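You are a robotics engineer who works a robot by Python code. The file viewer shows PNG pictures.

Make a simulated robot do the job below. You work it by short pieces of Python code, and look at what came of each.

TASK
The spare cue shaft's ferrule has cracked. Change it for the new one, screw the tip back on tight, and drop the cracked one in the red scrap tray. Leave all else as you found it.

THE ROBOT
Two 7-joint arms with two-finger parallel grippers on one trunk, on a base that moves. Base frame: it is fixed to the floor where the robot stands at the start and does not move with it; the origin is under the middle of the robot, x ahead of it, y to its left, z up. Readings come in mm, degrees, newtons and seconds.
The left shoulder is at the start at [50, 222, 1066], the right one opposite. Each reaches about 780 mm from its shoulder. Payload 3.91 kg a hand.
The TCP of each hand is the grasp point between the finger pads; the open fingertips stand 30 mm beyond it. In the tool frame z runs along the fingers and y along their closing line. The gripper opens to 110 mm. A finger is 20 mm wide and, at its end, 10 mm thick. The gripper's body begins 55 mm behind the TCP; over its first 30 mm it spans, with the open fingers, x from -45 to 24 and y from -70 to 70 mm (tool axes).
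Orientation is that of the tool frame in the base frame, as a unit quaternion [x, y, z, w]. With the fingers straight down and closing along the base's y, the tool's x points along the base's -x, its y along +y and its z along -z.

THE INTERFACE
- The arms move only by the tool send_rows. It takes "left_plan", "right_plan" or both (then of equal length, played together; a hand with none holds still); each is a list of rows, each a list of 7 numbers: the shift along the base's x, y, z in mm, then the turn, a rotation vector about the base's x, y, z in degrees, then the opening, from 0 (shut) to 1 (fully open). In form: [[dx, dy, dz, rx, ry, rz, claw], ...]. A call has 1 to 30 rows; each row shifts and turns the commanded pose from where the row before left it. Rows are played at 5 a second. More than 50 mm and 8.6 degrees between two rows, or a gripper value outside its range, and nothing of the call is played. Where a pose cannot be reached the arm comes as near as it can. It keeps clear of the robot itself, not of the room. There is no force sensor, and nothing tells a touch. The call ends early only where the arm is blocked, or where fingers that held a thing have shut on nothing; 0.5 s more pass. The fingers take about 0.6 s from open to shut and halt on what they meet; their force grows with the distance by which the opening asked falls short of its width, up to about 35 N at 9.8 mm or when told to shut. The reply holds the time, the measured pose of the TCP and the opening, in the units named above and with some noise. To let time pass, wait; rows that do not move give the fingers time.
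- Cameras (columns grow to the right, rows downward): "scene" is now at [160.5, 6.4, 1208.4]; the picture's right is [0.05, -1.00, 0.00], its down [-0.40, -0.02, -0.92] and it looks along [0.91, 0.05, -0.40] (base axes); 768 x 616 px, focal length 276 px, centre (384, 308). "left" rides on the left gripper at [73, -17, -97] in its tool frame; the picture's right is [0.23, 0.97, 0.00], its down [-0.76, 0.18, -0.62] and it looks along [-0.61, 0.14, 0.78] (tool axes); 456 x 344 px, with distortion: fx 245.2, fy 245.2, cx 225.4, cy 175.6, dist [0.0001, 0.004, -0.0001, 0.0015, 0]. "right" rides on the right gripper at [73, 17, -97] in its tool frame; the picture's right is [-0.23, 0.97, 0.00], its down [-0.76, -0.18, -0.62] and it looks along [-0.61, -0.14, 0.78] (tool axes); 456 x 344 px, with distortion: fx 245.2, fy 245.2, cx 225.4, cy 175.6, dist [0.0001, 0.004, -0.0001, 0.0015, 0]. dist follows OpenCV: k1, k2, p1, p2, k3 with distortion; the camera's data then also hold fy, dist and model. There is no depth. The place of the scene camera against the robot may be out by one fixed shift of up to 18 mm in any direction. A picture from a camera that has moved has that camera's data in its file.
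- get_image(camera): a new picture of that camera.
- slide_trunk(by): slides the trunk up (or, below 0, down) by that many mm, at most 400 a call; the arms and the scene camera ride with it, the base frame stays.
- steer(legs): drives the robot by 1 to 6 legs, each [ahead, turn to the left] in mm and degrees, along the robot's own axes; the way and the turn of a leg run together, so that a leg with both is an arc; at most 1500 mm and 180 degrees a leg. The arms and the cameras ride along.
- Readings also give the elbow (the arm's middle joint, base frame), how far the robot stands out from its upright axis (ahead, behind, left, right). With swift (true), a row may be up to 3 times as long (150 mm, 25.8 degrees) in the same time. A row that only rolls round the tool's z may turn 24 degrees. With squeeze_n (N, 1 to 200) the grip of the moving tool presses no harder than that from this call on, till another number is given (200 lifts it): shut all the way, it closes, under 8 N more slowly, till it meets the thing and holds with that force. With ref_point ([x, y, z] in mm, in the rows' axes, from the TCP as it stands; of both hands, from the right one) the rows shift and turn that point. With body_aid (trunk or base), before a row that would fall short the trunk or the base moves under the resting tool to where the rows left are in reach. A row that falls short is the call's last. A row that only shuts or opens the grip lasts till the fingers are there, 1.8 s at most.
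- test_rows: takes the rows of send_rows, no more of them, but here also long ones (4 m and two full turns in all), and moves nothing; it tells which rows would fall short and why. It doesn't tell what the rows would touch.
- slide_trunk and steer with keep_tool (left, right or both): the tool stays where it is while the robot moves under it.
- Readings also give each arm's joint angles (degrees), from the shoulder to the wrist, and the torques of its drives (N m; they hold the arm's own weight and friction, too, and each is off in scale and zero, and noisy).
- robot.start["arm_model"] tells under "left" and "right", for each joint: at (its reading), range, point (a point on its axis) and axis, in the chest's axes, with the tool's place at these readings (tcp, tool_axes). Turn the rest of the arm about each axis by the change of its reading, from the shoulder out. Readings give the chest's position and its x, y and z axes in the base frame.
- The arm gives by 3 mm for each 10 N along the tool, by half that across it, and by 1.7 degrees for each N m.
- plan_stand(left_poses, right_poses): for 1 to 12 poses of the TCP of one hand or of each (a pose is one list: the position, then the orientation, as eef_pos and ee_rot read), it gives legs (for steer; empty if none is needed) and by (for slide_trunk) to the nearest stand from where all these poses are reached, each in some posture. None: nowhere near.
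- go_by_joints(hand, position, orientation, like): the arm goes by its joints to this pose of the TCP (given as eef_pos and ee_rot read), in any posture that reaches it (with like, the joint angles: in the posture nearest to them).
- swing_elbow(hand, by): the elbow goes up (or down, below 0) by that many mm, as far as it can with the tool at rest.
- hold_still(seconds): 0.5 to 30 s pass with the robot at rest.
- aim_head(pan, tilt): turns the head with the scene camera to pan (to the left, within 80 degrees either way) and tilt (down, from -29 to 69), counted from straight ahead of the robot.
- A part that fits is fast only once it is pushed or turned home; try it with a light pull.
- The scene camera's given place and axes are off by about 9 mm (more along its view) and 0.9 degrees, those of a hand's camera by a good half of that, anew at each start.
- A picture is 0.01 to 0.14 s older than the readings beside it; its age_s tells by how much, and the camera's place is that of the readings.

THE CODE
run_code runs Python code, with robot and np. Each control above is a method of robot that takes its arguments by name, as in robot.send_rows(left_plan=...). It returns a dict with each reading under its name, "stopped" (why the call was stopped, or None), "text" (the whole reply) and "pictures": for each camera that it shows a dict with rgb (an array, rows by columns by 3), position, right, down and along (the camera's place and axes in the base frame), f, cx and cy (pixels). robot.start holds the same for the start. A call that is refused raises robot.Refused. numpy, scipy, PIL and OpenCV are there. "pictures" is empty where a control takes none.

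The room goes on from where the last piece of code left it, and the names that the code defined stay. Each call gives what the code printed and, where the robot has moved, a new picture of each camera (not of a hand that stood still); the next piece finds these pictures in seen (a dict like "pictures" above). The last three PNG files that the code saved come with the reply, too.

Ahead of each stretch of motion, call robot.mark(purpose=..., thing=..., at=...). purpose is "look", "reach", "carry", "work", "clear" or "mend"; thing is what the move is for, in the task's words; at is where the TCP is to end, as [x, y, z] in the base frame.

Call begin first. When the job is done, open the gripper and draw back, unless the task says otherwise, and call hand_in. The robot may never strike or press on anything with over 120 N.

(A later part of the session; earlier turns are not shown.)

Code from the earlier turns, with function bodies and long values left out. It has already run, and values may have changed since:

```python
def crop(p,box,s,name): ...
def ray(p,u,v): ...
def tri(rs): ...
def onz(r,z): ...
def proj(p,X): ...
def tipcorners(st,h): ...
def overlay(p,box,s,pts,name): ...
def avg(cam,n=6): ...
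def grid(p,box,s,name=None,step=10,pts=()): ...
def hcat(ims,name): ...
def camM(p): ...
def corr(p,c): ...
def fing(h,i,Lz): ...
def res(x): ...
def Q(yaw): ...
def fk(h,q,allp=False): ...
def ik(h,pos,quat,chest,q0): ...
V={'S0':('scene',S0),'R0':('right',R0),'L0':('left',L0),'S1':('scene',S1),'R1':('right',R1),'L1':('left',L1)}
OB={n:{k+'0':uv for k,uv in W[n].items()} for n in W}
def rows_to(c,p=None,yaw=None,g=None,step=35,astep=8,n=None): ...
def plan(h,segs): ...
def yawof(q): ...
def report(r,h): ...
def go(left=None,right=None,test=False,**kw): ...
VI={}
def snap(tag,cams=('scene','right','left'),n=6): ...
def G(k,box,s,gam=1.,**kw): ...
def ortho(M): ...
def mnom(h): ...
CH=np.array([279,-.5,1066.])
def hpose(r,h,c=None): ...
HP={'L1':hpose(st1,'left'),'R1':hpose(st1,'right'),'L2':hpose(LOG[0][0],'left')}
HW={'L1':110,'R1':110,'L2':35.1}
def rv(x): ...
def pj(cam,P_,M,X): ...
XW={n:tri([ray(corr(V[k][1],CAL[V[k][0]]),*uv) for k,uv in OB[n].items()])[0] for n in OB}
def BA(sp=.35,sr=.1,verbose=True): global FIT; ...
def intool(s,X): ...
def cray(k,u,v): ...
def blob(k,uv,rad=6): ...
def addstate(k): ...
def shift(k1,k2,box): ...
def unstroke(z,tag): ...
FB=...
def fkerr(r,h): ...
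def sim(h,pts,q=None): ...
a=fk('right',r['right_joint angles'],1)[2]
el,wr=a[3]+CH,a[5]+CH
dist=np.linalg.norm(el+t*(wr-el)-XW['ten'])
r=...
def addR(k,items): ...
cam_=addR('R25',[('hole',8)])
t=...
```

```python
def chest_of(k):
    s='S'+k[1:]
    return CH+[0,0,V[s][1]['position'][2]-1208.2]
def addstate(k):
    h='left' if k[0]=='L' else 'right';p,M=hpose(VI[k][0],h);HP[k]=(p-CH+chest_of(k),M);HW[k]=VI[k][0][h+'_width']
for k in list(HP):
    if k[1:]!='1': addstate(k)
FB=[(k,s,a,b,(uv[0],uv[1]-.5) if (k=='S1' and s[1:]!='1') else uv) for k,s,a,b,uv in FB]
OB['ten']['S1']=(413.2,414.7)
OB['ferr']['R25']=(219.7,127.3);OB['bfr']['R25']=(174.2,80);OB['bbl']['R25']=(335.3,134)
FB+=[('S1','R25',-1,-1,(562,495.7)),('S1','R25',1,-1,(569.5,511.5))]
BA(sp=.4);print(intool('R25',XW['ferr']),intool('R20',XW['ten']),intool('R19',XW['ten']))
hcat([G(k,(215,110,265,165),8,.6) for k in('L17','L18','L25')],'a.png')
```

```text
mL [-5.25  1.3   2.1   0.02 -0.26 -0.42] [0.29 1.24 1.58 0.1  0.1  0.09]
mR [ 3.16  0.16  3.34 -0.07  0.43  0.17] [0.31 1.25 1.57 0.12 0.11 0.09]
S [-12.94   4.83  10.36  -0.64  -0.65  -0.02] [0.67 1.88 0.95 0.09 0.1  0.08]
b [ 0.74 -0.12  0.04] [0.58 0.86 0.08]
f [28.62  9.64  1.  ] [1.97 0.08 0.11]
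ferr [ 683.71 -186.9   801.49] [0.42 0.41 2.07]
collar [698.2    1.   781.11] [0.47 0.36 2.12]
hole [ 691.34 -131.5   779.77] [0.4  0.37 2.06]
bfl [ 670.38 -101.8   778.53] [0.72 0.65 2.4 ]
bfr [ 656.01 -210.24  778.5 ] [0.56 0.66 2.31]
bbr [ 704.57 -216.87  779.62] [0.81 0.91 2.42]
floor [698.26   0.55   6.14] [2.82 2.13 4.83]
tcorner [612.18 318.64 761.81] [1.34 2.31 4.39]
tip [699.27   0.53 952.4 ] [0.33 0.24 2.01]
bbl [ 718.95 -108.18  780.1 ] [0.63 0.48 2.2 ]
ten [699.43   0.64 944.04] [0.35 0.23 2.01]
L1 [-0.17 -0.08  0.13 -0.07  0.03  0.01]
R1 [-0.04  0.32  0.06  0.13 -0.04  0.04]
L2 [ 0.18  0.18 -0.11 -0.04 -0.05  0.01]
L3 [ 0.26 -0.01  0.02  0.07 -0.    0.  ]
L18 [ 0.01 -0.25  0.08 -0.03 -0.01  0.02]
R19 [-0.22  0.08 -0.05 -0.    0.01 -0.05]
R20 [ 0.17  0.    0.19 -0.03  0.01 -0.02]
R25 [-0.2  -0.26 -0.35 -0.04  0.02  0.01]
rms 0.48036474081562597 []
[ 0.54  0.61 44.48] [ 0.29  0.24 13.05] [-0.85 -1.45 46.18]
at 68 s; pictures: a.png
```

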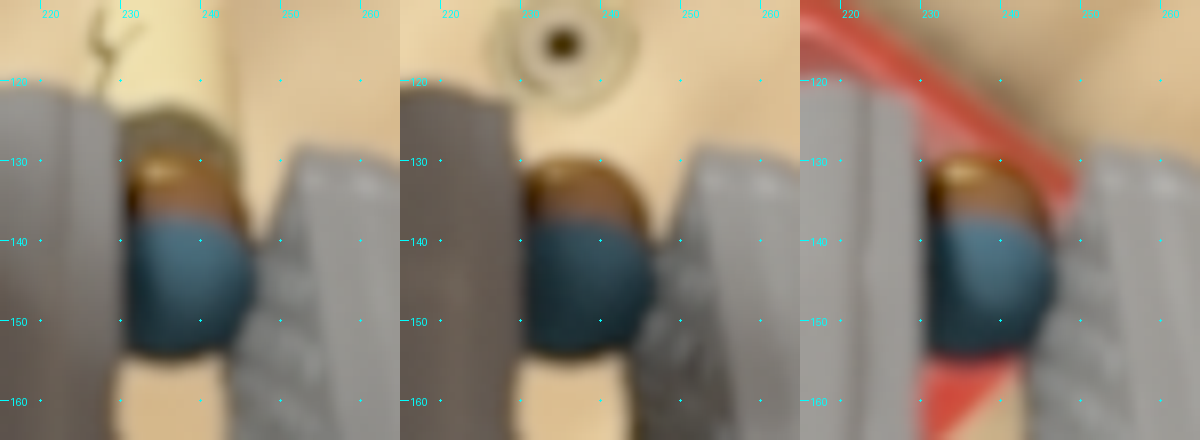

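```python
robot.mark(purpose='reach',thing='new ferrule',at=[684,-187.6,814.4])
r=go(right=[dict(p=[684.0,-187.6,814.4],g=.2,step=12)])
snap(26,('right','scene'))
cam_=addR('R26',[('hole',8)])
def ring(c,r=6.4,zs=(0,-22),n=24): return [np.array(c)+[r*np.cos(a),r*np.sin(a),z] for a in np.linspace(0,6.283,n,endpoint=False) for z in zs]
ref=[pj(*FIT['cam']['R20'],X) for X in ring(XW['ten'])]
hcat([G('R26',(190,115,250,175),11,.7,pts=ref),G('R20',(190,115,250,175),11,.7,pts=ref)],'a.png')
G('S26',(520,485,590,545),10).save('b.png')
```

```text
right t 69.2 cmd [ 684.  -187.6  814.4] 0.0 err [-0.3 -1.  -1.1] roterr [ 0.    0.23 -0.11] w 21.5 
   q [91.1, 48.1, -103.7, 111.5, -94.0, 77.8, -116.2] tq [15.25, -0.66, 7.7, 0.75, 0.03, -0.05, -0.04] 
   fk-cmd [ 0.24 -0.35 -1.5 ] chest [278.3, 0.9, 1067.0] stopped None
hole [315.94 127.19] [315.66 126.66]
at 69 s; pictures: scene, right, a.png, b.png
```

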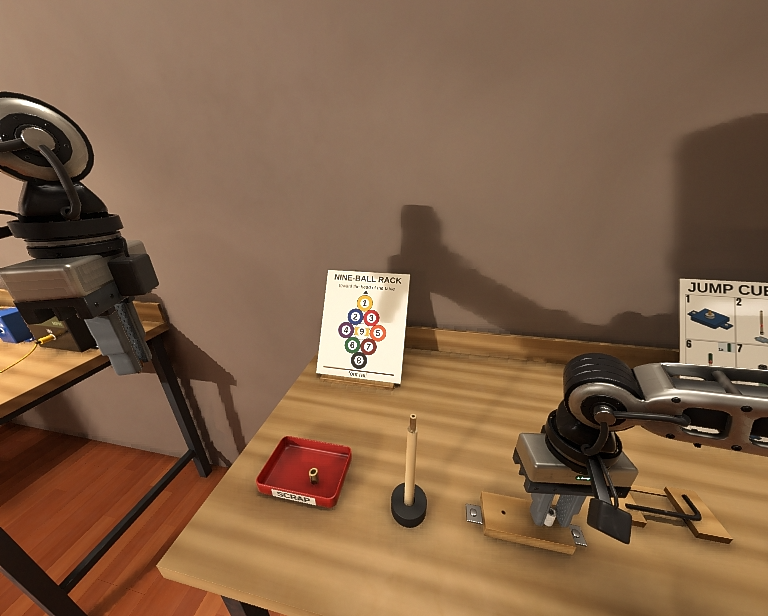

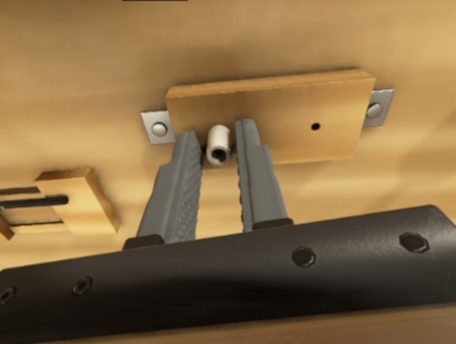

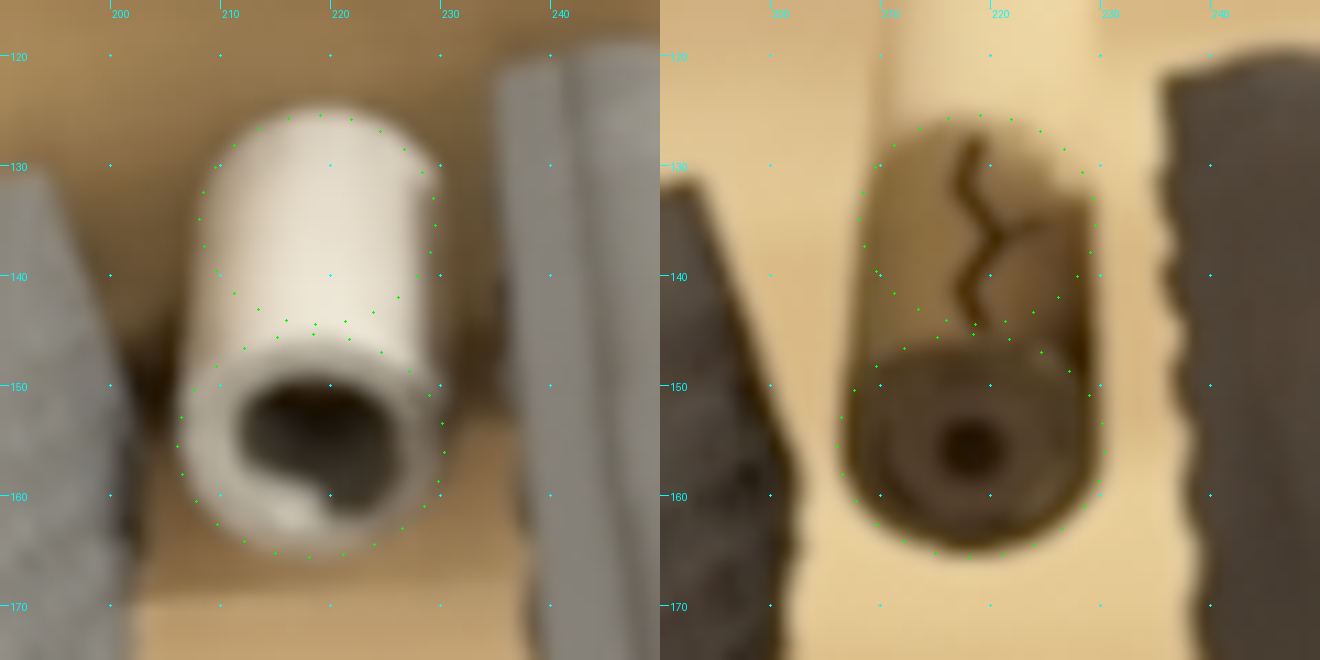

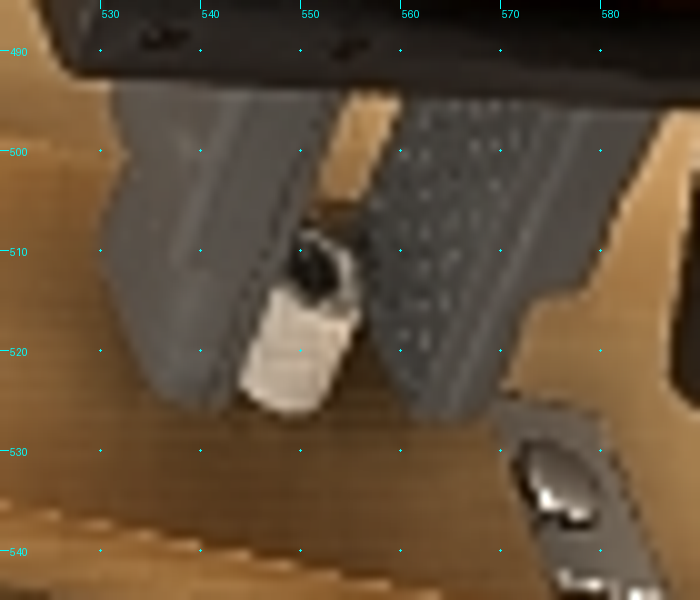

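```python
robot.mark(purpose='carry',thing='new ferrule',at=[700.1,-0.6,992])
r=go(right=[dict(g=0)])
snap(27,('right','scene'))
r=go(right=[dict(p=[684.0,-187.6,846],step=7)])
snap(28,('right','scene'))
s=shift('R27','R28',(210,140,226,163));print(s)
if abs(r['right_width']-11.7)<1 and np.abs(fkerr(r,'right')).max()<3:
    r=go(right=[dict(p=[686,-170,945],step=40),dict(p=[692,-100,1008],step=40),dict(p=[699.5,-12,1008],step=32),dict(p=[700.1,-0.6,1000]),dict(p=[700.1,-0.6,992])])
    snap(29,('right','scene'))
    hcat([G('R29',(190,95,250,175),8,.7,pts=ref),G('R23',(190,95,250,175),8,.7,pts=ref),G('R27',(190,95,250,175),8,.7,pts=ref)],'a.png')
    hcat([G('S29',(390,380,440,440),12,.7),G('S23',(390,380,440,440),12,.7)],'b.png')
```

```text
right t 69.8 cmd [ 684.  -187.6  814.4] 0.0 err [ 1.  -0.8 -0.2] roterr [ 0.    0.23 -0.11] w 11.5 
   q [91.2, 48.1, -103.7, 111.5, -94.0, 77.9, -116.2] tq [14.8, -0.64, 7.53, 0.57, 0.01, -0.1, -0.01] 
   fk-cmd [ 0.54 -0.65 -0.88] chest [278.3, 0.9, 1067.0] stopped None
right t 71.3 cmd [ 684.  -187.6  846. ] 0.0 err [ 1.5 -1.8 -1.3] roterr [ 0.    0.11 -0.11] w 11.5 
   q [96.0, 48.7, -103.0, 112.6, -89.6, 80.6, -116.5] tq [14.7, -1.16, 7.53, -0.22, 0.03, -0.03, -0.05] 
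   fk-cmd [ 0.64 -0.52  0.98] chest [279.4, -0.6, 1065.6] stopped None
(array([ 0.01, -0.2 ]), 0.998)
right t 73.8 cmd [700.1  -0.6 992. ] 0.0 err [-0.1  0.6 -1.7] roterr [ 0.    0.23 -0.11] w 11.5 
   q [109.0, 13.6, -92.3, 88.5, -71.6, 92.7, -104.9] tq [17.25, 1.56, 7.26, -1.69, -0.02, -0.12, -0.06] 
   fk-cmd [ 0.08 -0.15 -1.21] chest [279.1, 0.9, 1066.3] stopped None
at 74 s; pictures: scene, right, a.png, b.png
```

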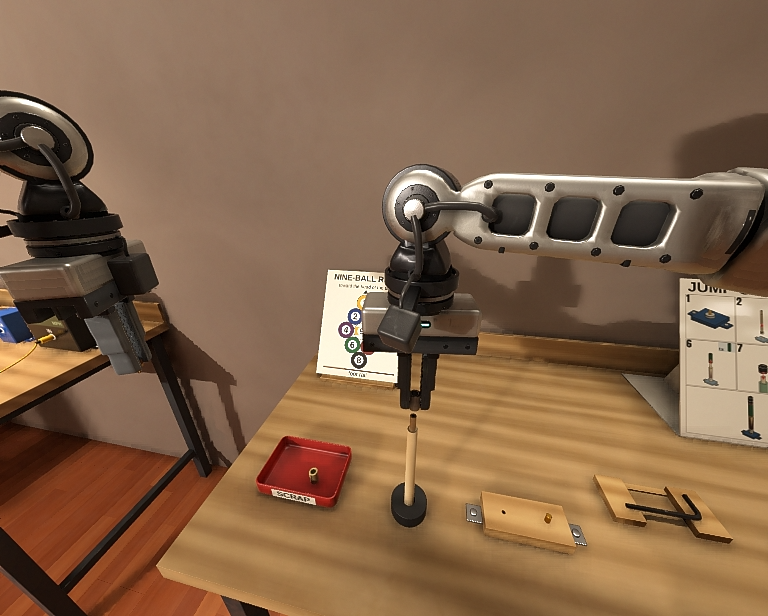

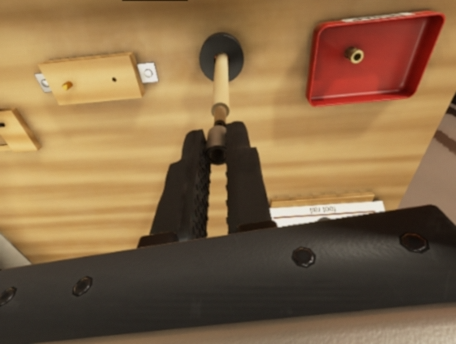

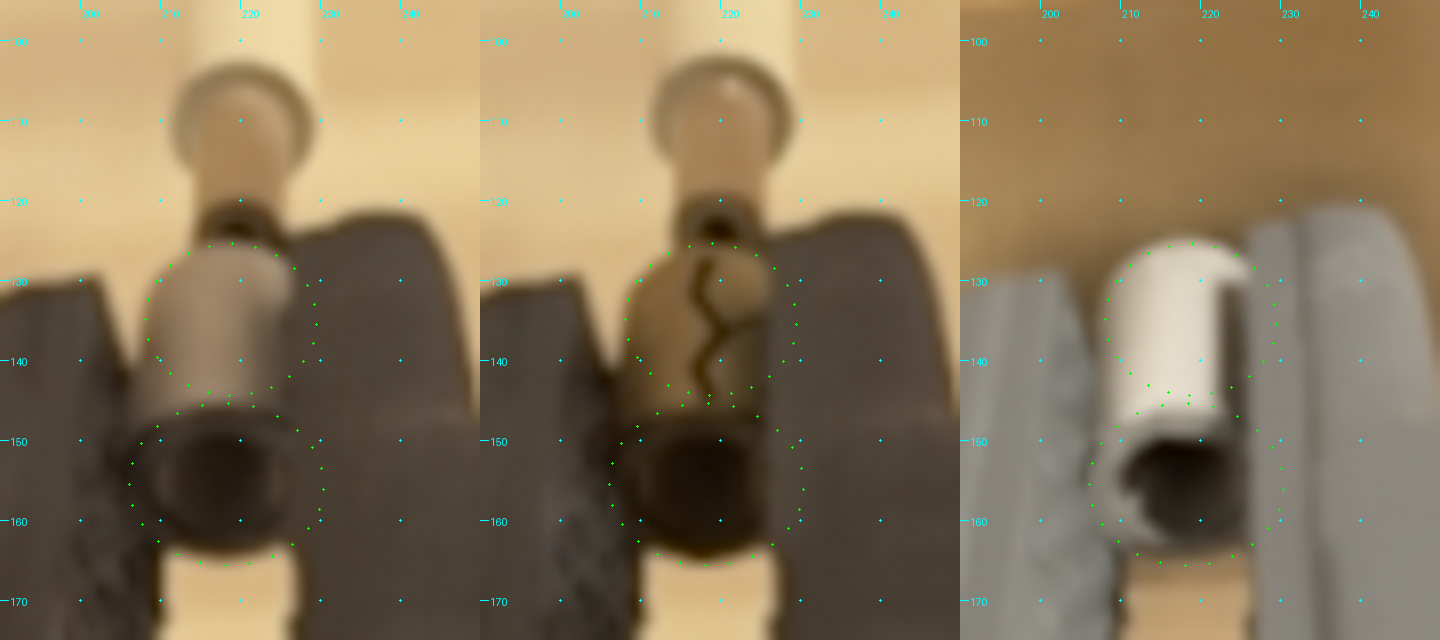

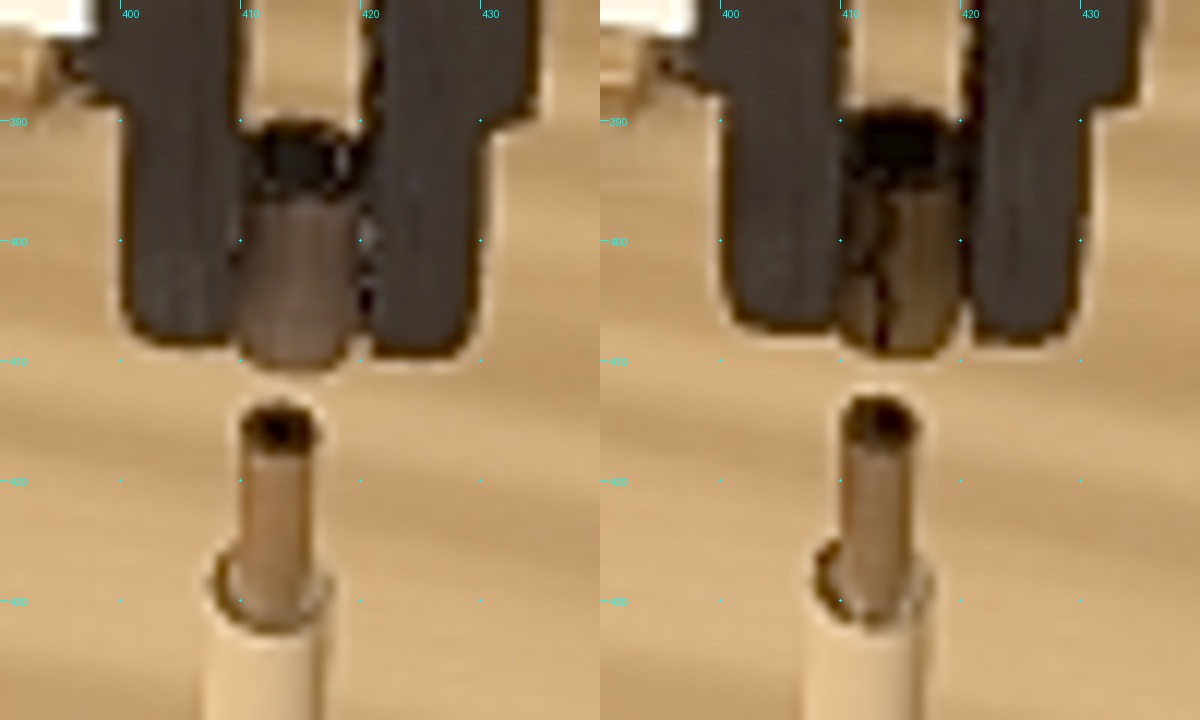

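```python
OB['ferr']['R26']=(218.4,155.7)
addR('R23',[('hole',6),('ferr',6)]);OB['ten']['R23']=(219.7,123.8)
addR('R29',[('hole',6)])
s=shift('R23','R29',(208,98,232,118));print('shoulder',s,'collar',shift('R23','R29',(195,28,248,84)),shift('R19','R23',(195,30,245,86)))
OB['ten']['R29']=np.array(OB['ten']['R23'])+s[0]*1.15
OB['collar']['R23']=np.array(OB['collar']['R19'])+shift('R19','R23',(195,30,245,86))[0]
OB['collar']['R29']=np.array(OB['collar']['R19'])+shift('R19','R29',(195,30,245,86))[0]
addR('R21',[('hole',6),('ferr',6)]);OB['ten']['R21']=blob('R21',(218,155.6),4);print(OB['ten']['R21'])
BA(sp=.4,verbose=False)
for k in('R19','R20','R21','R23','R29'): print(k,intool(k,XW['ten']),FIT['hp'][k][0],FIT['hp'][k][1][:,2]*57.3)
print(intool('R26',XW['ferr']),XW['ten'],XW['collar'])
print('old vs new in hand',shift('R23','R29',(211,158,225,168)))
```

```text
hole [114.33  79.38] [114.09  79.05]
ferr [60.74 89.88] [60.64 89.75]
hole [114.57  79.15] [114.24  79.67]
shoulder (array([0.01, 0.98]), 0.995) collar (array([0.23, 0.64]), 0.999) (array([ 1.46, -2.25]), 0.998)
hole [102.55  89.27] [102.85  89.38]
ferr [ 42.53 101.48] [ 42.89 101.58]
(np.float64(218.14605218569977), np.float64(155.5408336157235))
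R19 [-0.81 -1.49 46.14] [698.49   1.96 990.16] [  0.04   0.02 -57.3 ]
R20 [ 0.33  0.26 12.98] [699.67   0.21 957.  ] [ -0.05   0.07 -57.3 ]
R21 [ 0.51  0.26 12.97] [699.84   0.22 956.98] [  0.01   0.03 -57.3 ]
R23 [ 0.93  0.78 48.21] [700.3   -0.37 992.22] [ -0.05   0.09 -57.3 ]
R29 [ 0.69  0.77 47.24] [700.07  -0.3  991.25] [ -0.05   0.02 -57.3 ]
[ 0.81  0.59 12.38] [699.33   0.49 944.02] [698.1    0.81 781.06]
old vs new in hand (array([ 0.28, -0.33]), 0.996)
at 74 s; pictures: none, as the robot has not moved
```

```python
robot.mark(purpose='carry',thing='new ferrule',at=[700.1,-0.3,956])
r=go(right=[dict(p=[700.1,-0.3,981.5],step=6)])
snap(30,('right','scene'))
addR('R30',[('hole',6)])
OB['collar']['R30']=np.array(OB['collar']['R19'])+shift('R19','R30',(195,30,245,86))[0]
s=shift('R29','R30',(208,99,232,114));print(s)
OB['sh']={'R23':(220.3,110.0),'R29':(220.3,111.0),'R30':np.array((220.3,111.0))+s[0],'S1':(412.4,427.9)}
BA(sp=.4,verbose=False)
for k in('R29','R30'): print(k,intool(k,XW['ten']),FIT['hp'][k][0])
print(XW['sh'])
hcat([G('R30',(190,95,250,175),8,.7,pts=ref),G('S30',(390,385,440,440),12,.7)],'a.png')
```

```text
right t 74.7 cmd [700.1  -0.3 981.5] 0.0 err [ 0.2 -0.8 -0.9] roterr [ 0.    0.23 -0.11] w 11.5 
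   q [108.0, 13.7, -92.9, 89.1, -72.5, 91.8, -104.7] tq [17.41, 1.86, 7.65, -1.88, -0.04, -0.13, 0.01] 
   fk-cmd [ 0.41 -0.51 -1.05] chest [279.2, 0.9, 1066.3] stopped None
hole [111.69  81.65] [111.09  81.49]
(array([-0.16,  4.46]), 0.99)
R29 [ 0.66  0.77 47.18] [699.97  -0.31 991.22]
R30 [ 1.67  1.05 37.07] [700.97  -0.57 981.11]
[699.32   0.52 922.35]
at 75 s; pictures: scene, right, a.png
```

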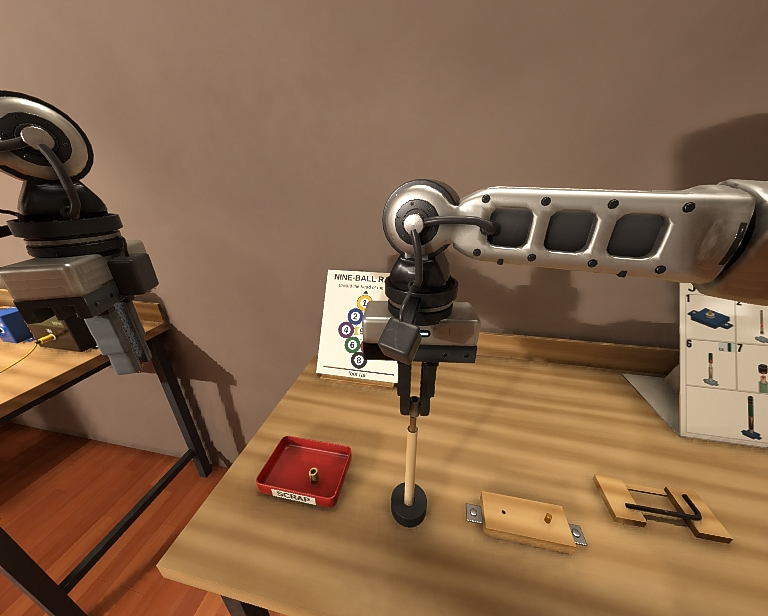

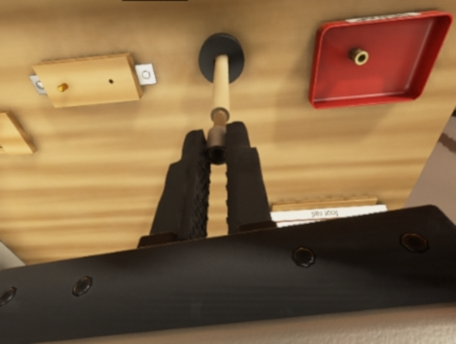

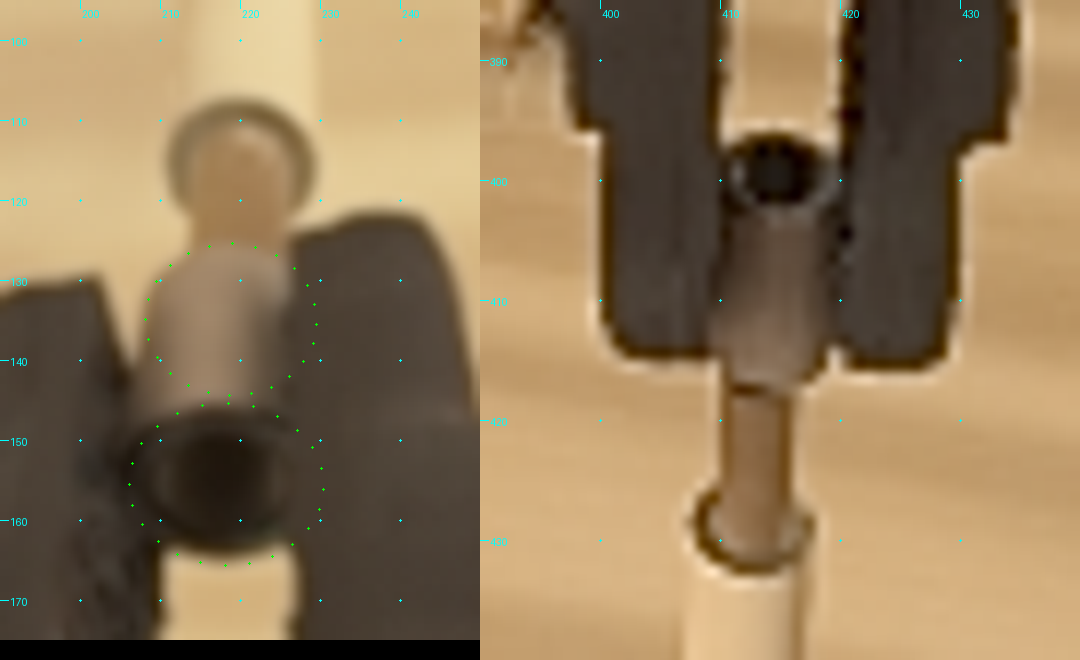

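```python
def meas(tag):
    k='R%d'%tag;snap(tag,('right','scene'))
    addR(k,[('hole',6)])
    OB['collar'][k]=np.array(OB['collar']['R19'])+shift('R19',k,(195,30,245,86))[0]
    s=shift('R29',k,(208,99,232,114));print(s)
    OB['sh'][k]=np.array((220.3,111.0))+s[0]
    BA(sp=.4,verbose=False)
    print(k,intool(k,XW['ten']),FIT['hp'][k][0])
    hcat([G(k,(190,95,250,175),8,.7,pts=ref),G('S%d'%tag,(390,385,440,440),12,.7)],'a.png')
r=go(right=[dict(p=[699.4,0.4,980.5])])
meas(31)
```

```text
right t 75.1 cmd [699.4   0.4 980.5] 0.0 err [ 1.1 -0.8 -0.9] roterr [ 0.    0.23 -0.11] w 11.5 
   q [107.9, 13.5, -92.9, 89.0, -72.5, 91.7, -104.6] tq [17.35, 0.74, 7.54, -2.24, -0.02, -0.08, 0.02] 
   fk-cmd [ 0.78  0.19 -0.79] chest [279.2, 1.0, 1066.3] stopped None
hole [110.35  82.7 ] [110.15  82.38]
(array([-1.59,  6.04]), 0.982)
R31 [ 1.2  -0.09 36.26] [700.5    0.56 980.32]
at 75 s; pictures: scene, a.png
```

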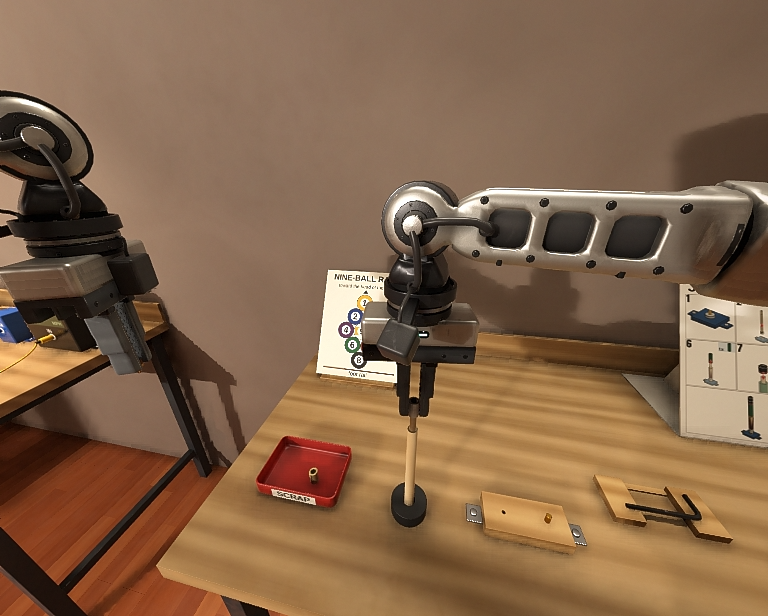

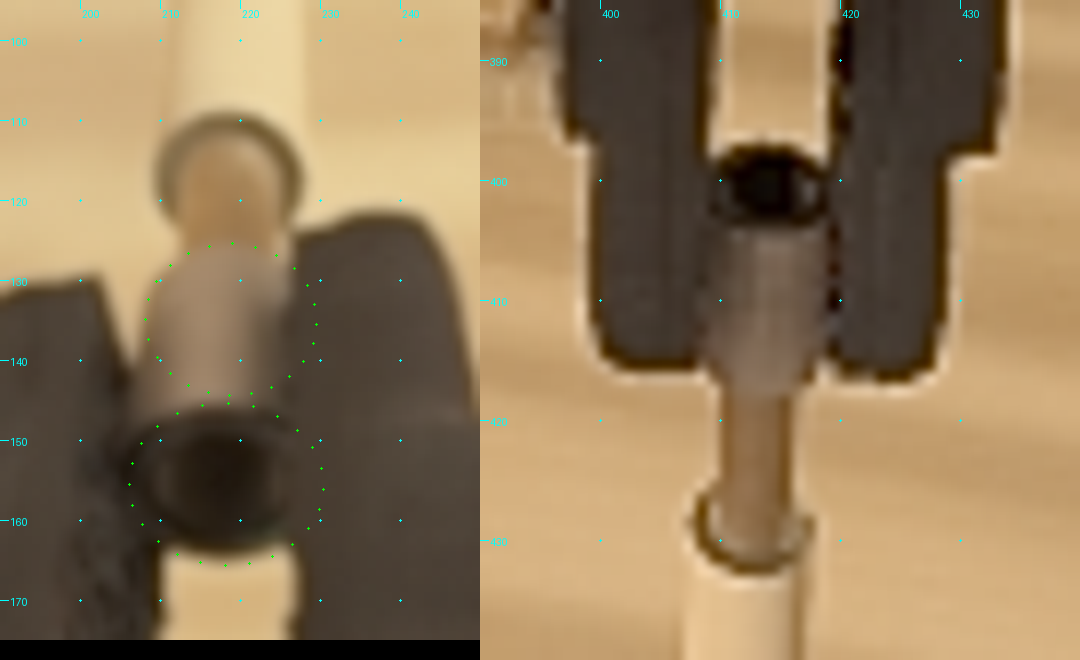

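```python
r=go(right=[dict(p=[699.2,0.2,974.5],step=1.5)])
snap(32,('right','scene'));tag=32
s=shift('R31','R32',(211,158,225,168));print('in hand',s)
if fkerr(r,'right')[2]<1.2 and abs(s[0][1])<1:
    r=go(right=[dict(p=[699.4,0.1,958],step=4)])
    snap(33,('right','scene'));tag=33;print('in hand',shift('R31','R33',(211,158,225,168)))
hcat([G('R%d'%tag,(190,95,250,175),8,.7,pts=ref),G('S%d'%tag,(390,385,440,440),12,.7)],'a.png')
```

```text
right t 76.5 cmd [699.2   0.2 974.5] 0.0 err [ 1.1  0.4 -0.2] roterr [-0.11  0.11 -0.11] w 11.5 
   q [107.5, 13.6, -93.2, 89.5, -73.0, 91.2, -104.4] tq [16.8, 1.32, 7.7, -1.9, 0.2, -0.05, -0.07] 
   fk-cmd [0.63 0.31 0.46] chest [279.2, 0.9, 1066.3] stopped None
in hand (array([ 0.38, -0.01]), 0.999)
right t 77.8 cmd [699.4   0.1 958. ] 0.0 err [0.7 0.3 0.7] roterr [ 0.    0.23 -0.11] w 11.5 
   q [105.8, 13.8, -94.3, 90.4, -74.5, 89.6, -104.0] tq [17.61, 1.79, 7.87, -1.4, 0.02, -0.1, 0.0] 
   fk-cmd [ 0.76 -0.02 -0.77] chest [279.2, 0.9, 1066.3] stopped None
in hand (array([0.33, 0.  ]), 0.999)
at 78 s; pictures: scene, right, a.png
```

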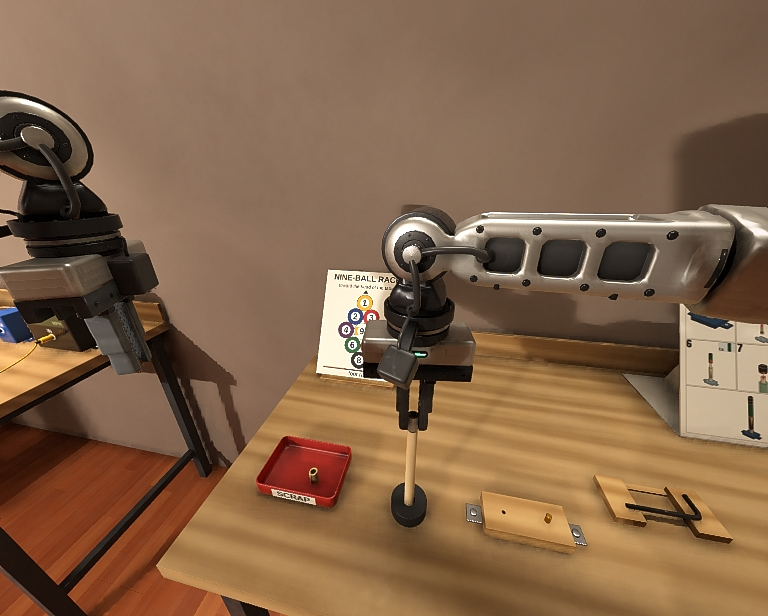

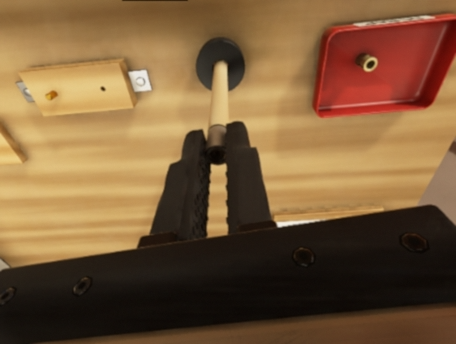

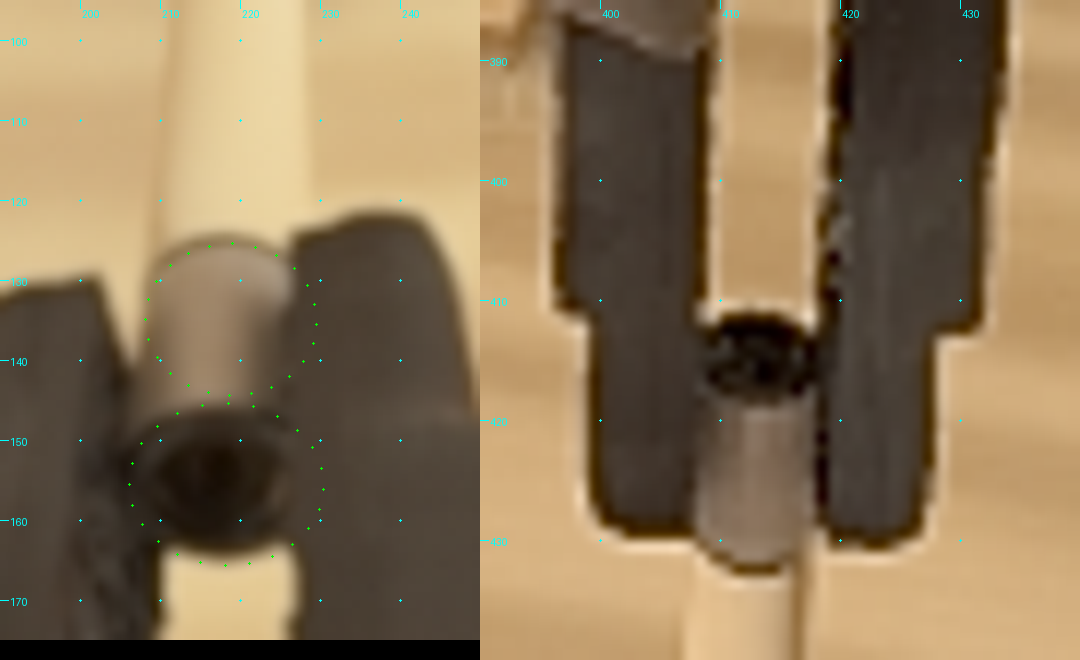

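```python
robot.mark(purpose='work',thing='new ferrule',at=[699.4,0.1,956])
r=go(right=[dict(p=[699.4,0.1,952.5],step=2)])
snap(34,('right','scene'));print('in hand',shift('R31','R34',(211,158,225,168)))
hcat([G('R34',(190,95,250,175),8,.6),G('R21',(190,95,250,175),8,.6),G('S34',(390,385,440,440),10,.7)],'a.png')
```

```text
right t 78.7 cmd [699.4   0.1 952.5] 0.0 err [1.5 0.  2.8] roterr [ 0.    0.11 -0.11] w 11.5 
   q [105.6, 13.9, -94.4, 90.6, -74.8, 89.3, -103.8] tq [14.05, -0.59, 5.27, -1.18, 0.13, -0.07, -0.05] 
   fk-cmd [ 1.04 -0.08  2.75] chest [278.9, 0.9, 1066.4] stopped None
in hand (array([0.38, 0.06]), 0.999)
at 79 s; pictures: scene, a.png
```

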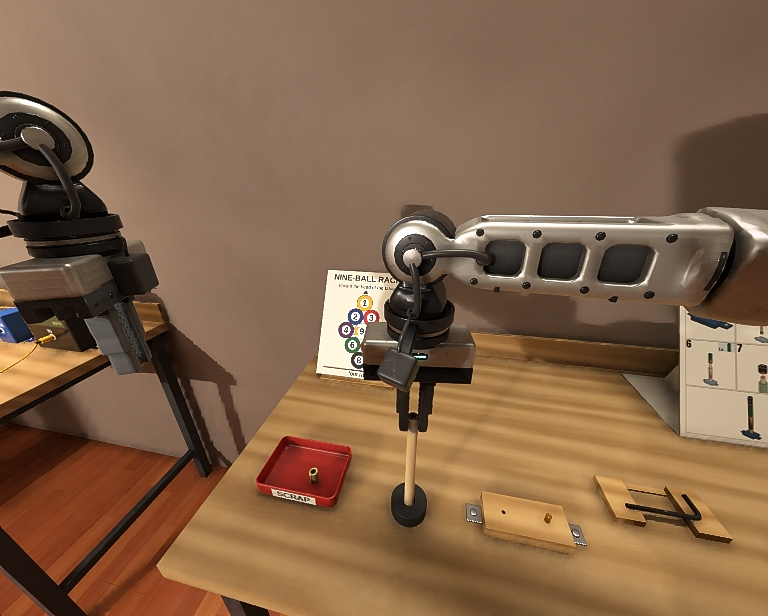

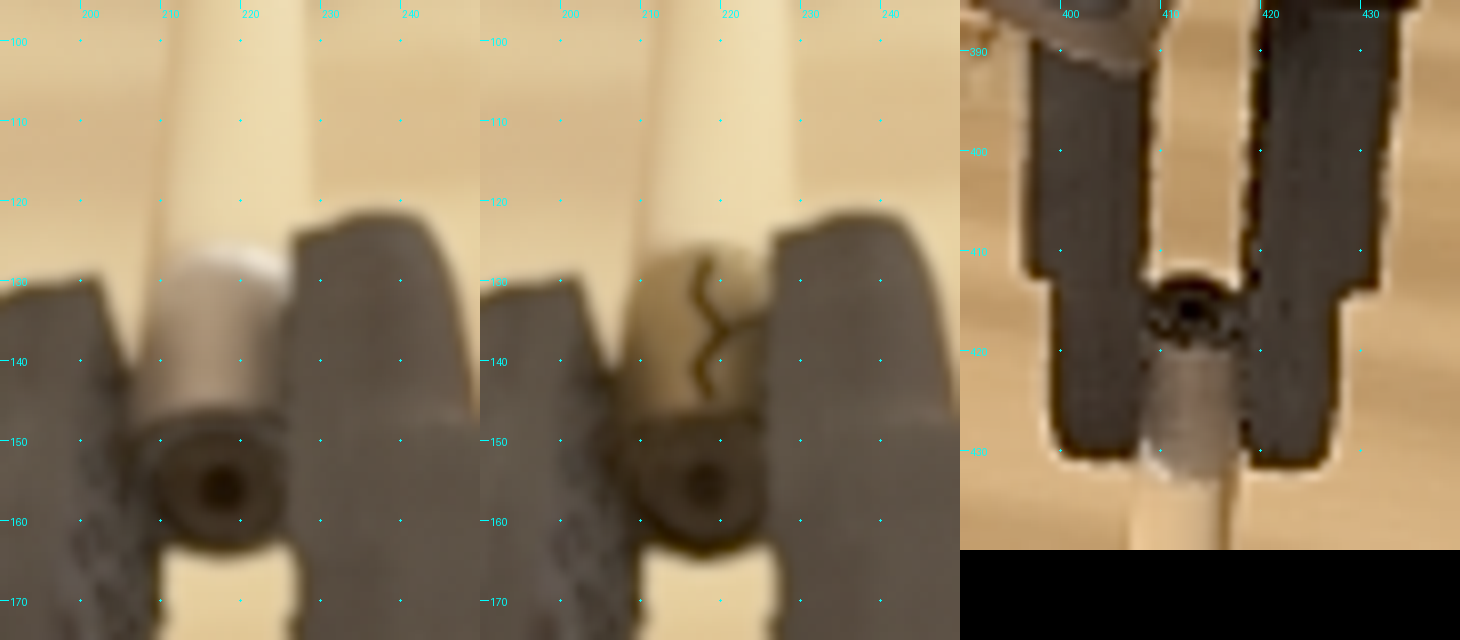

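```python
robot.mark(purpose='clear',thing='new ferrule',at=[699.4,0.1,1000])
r=go(right=[dict(p=[699.4,0.1,955.5]),dict(g=.25),dict(p=[699.4,0.1,1000],step=25)])
robot.mark(purpose='carry',thing='cue tip',at=[699.3,0.3,1003])
r=go(right=[dict(p=[634.5,-191,1100.5],g=.5,n=7)],left=[dict(p=[699,25,1015],n=8),dict(p=[699.3,0.3,1011],n=2),dict(p=[699.3,0.3,1003],n=2)])
snap(35)
print('hole now',blob('L35',(235.3,115.5),4),'then',OB['ten']['L18'],'blockhole',blob('L35',(181,136)),OB['hole']['L18'])
hcat([G('L35',(205,75,275,165),8,.6),G('L18',(205,75,275,165),8,.6)],'a.png')
hcat([G('S35',(390,380,440,445),10,.6),G('S18',(390,380,440,445),10,.6)],'b.png')
hcat([G('R35',(380,60,456,130),8,.7),G('R18',(380,60,456,130),8,.7)],'c.png')
```

```text
right t 80.1 cmd [ 699.4    0.1 1000. ] 0.0 err [ 0.6  1.5 -0.8] roterr [ 0.    0.11 -0.11] w 27.8 
   q [109.3, 13.3, -91.1, 87.8, -71.3, 94.1, -105.0] tq [17.81, 1.34, 7.58, -1.48, 0.04, -0.08, -0.03] 
   fk-cmd [-0.05  0.06 -0.46] chest [279.1, 1.0, 1066.3] stopped None
left t 82.9 cmd [ 699.3    0.3 1003. ] 287 err [ 0.6 -1.2 -0.9] roterr [-0.14 -0.18  0.09] w 11.3 
   q [128.5, 9.3, -115.2, 88.1, -50.5, 77.0, 172.6] tq [13.18, 2.62, 5.74, -3.26, -0.03, -0.06, 0.06] 
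   fk-cmd [-0.38 -0.27 -0.43] chest [279.2, 0.9, 1066.0] stopped None
right t 82.9 cmd [ 634.5 -191.  1100.5] 0.0 err [ 0.2 -1.  -0.6] roterr [ 0.11 -0.23 -0.11] w 54.4 
   q [126.7, 47.7, -90.4, 107.0, -57.8, 107.2, -115.7] tq [12.72, -2.77, 6.55, -3.34, 0.04, -0.01, -0.05] 
   fk-cmd [ 1.06 -0.64  0.56] chest [279.2, 0.9, 1066.0] stopped None
hole now (np.float64(236.30569043701595), np.float64(116.00461495244592)) then (np.float64(235.38800969613024), np.float64(115.60340230283092)) blockhole (np.float64(181.51250000000002), np.float64(136.73946629213484)) (np.float64(181.1773501577287), np.float64(136.48763406940066))
at 83 s; pictures: scene, right, left, a.png, b.png, c.png
```

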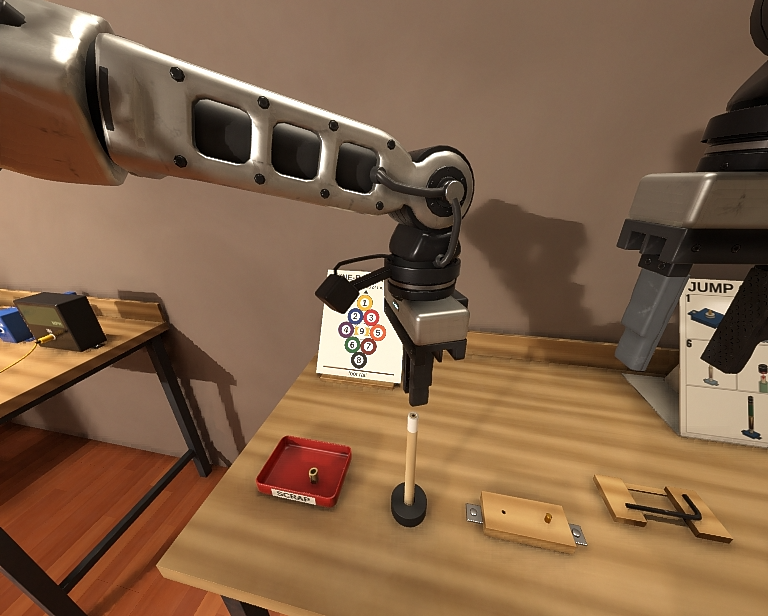

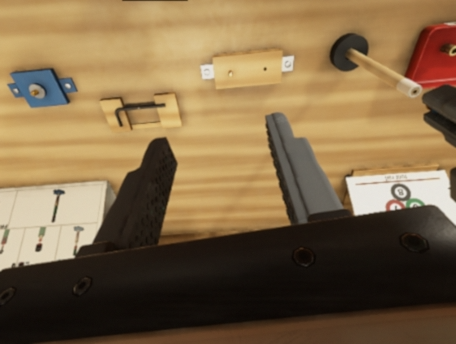

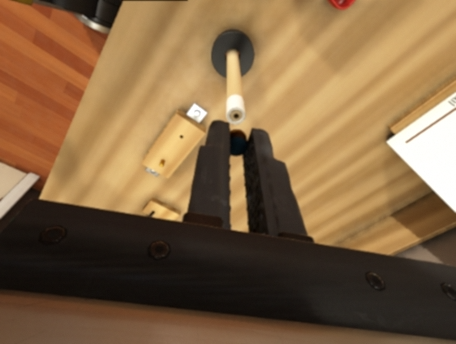

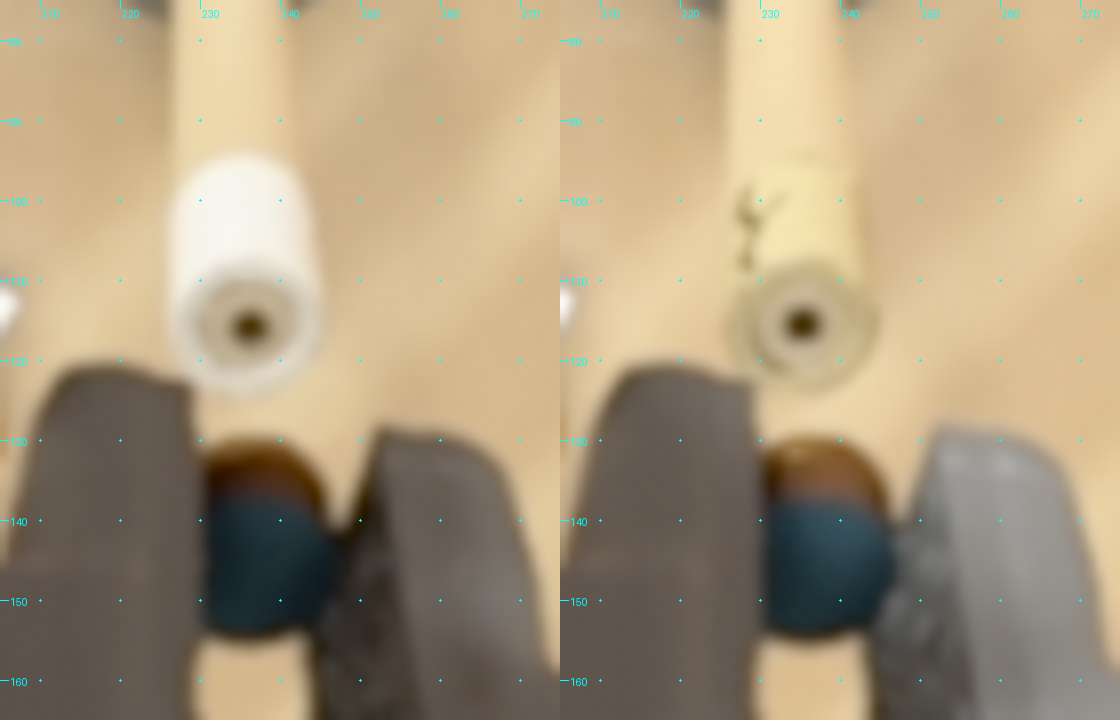

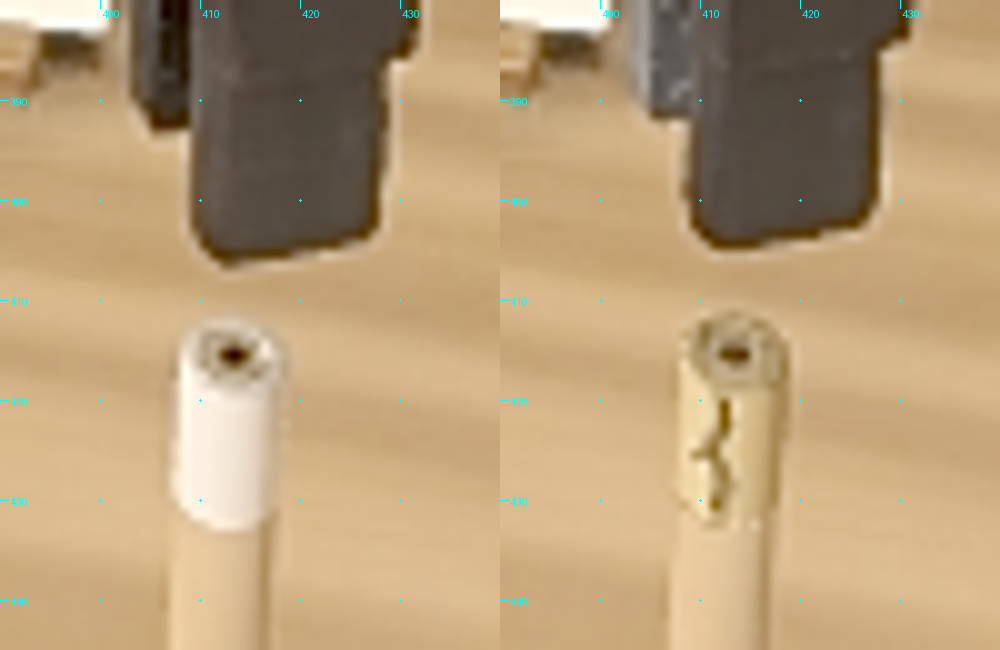

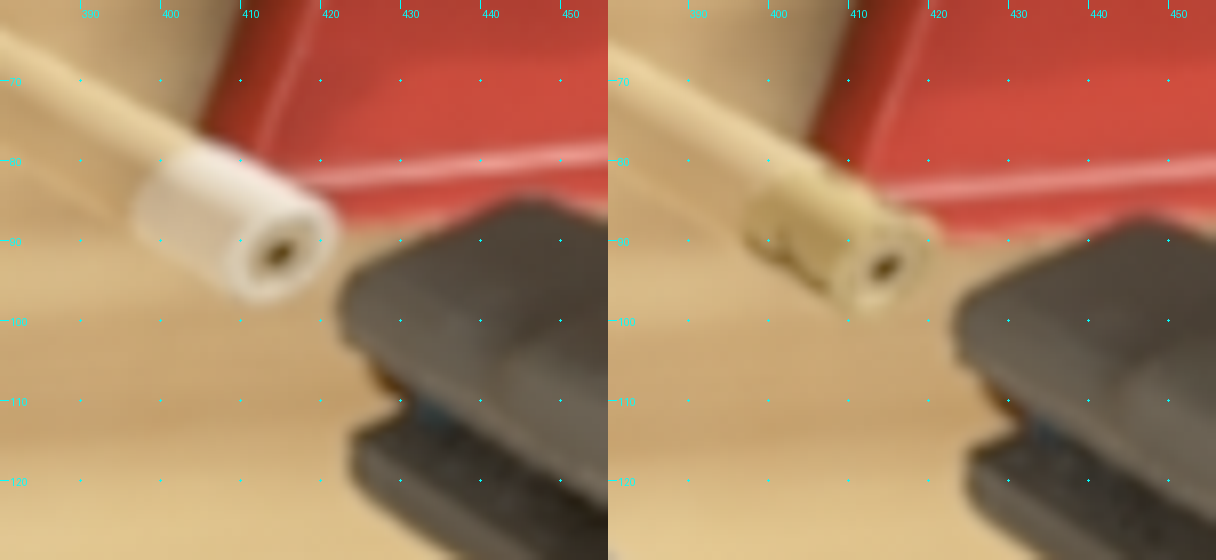

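```python
addR('L35',[('hole',6),('ten',4)])
for k in('L18','L35'): OB['collar'][k]=np.array(OB['collar']['L2'])+shift('L2',k,(206,22,256,78))[0]
for k in('L15','L17'):
    addR(k,[('hole',6),('ferr',4)]);OB['collar'][k]=np.array(OB['collar']['L2'])+shift('L2',k,(206,22,256,78))[0]
addR('L16',[('hole',6),('ferr',4)])
BA(sp=.4,verbose=False)
for k in('L3','L15','L16','L17','L18','L35'): print(k,intool(k,XW['ten']),FIT['hp'][k][0])
print(intool('L3',XW['tip']),XW['tip'],XW['ten'])
print(shift('L4','L35',(231,149,243,160)),shift('L17','L35',(231,149,243,160)),shift('L15','L35',(231,149,243,160)))
G('S25',(100,330,165,390),12,.6).save('a.png')
```

```text
hole [181.37 137.26] [181.51 136.74]
ten [235.81 116.82] [236.31 116.  ]
hole [178.27 146.61] [178.75 146.61]
ferr [155.78 180.51] [155.81 180.84]
hole [178.11 144.25] [178.37 144.41]
ferr [155.71 177.93] [155.61 178.11]
hole [153.99 128.57] [154.41 128.47]
ferr [120.35 157.14] [120.45 157.05]
L3 [ 0.23  0.07 30.02] [699.29   0.32 974.13]
L15 [ 0.34 -0.3  33.03] [699.59   0.39 977.14]
L16 [ 0.13 -0.53 33.33] [699.76   0.93 977.44]
L17 [ 0.79 -0.68 37.21] [699.98   0.1  981.33]
L18 [ 0.72 -0.16 59.83] [ 699.37    0.07 1003.94]
L35 [ 1.06  0.39 58.69] [ 698.96   -0.39 1002.8 ]
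[ 0.25  0.03 21.76] [699.22   0.53 952.37] [699.28   0.55 944.11]
(array([-0.28, -0.11]), 0.996) (array([-0.2 , -0.05]), 0.997) (array([-0.26,  0.03]), 0.997)
at 83 s; pictures: a.png
```

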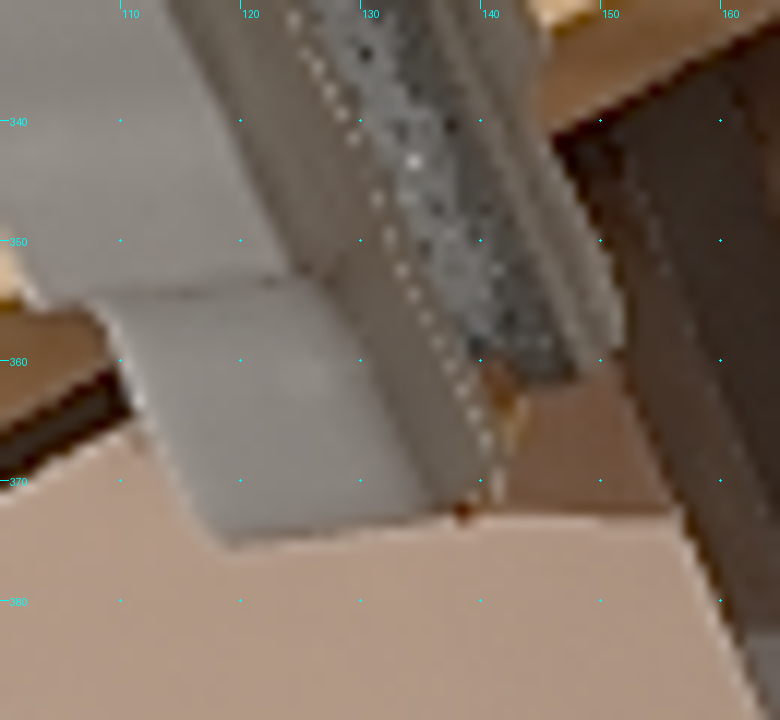

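```python
robot.mark(purpose='carry',thing='cue tip',at=[699.6,0.8,977])
r=go(left=[dict(p=[699.6,0.9,983],step=6)])
OB['fb']={}
def measL(tag):
    k='L%d'%tag;snap(tag)
    addR(k,[('hole',6)])
    OB['collar'][k]=np.array(OB['collar']['L2'])+shift('L2',k,(206,22,256,78))[0]
    s=shift('L35',k,(221,89,249,102));print(s)
    OB['sh'][k]=OB['sh']['L35']+s[0]+[0,.6]
    BA(sp=.4,verbose=False)
    print(k,intool(k,XW['ten']),FIT['hp'][k][0],FIT['h'][k])
    pts=[pj(*FIT['cam'][k],X) for X in ring(XW['ten'])]
    hcat([G(k,(210,95,265,165),8,.6,pts=pts),G('L17',(210,95,265,165),8,.6,pts=[pj(*FIT['cam']['L17'],X) for X in ring(XW['ten'])]),G('S%d'%tag,(390,385,440,440),10,.7)],'a.png')
OB.pop('fb')
OB['sh']['L35']=pj(*FIT['cam']['L35'],XW['sh'])
measL(36)
```

```text
left t 84.2 cmd [699.6   0.9 983. ] 287 err [-0.1 -0.1  0.1] roterr [-0.23 -0.12  0.09] w 11.3 
   q [127.5, 9.0, -117.2, 89.6, -51.3, 74.0, 172.9] tq [13.73, 1.87, 5.24, -3.34, 0.07, -0.07, -0.01] 
   fk-cmd [ 0.08  0.36 -0.39] chest [279.2, 0.9, 1066.3] stopped None
hole [178.65 144.76] [178.54 144.4 ]
(array([-1.76, 12.08]), 0.982)
L36 [-0.11 -0.87 38.93] [699.91   1.01 983.08] [ 0.23 -0.24 -0.03 -0.08 -0.04 -0.01]
at 84 s; pictures: scene, left, a.png
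```

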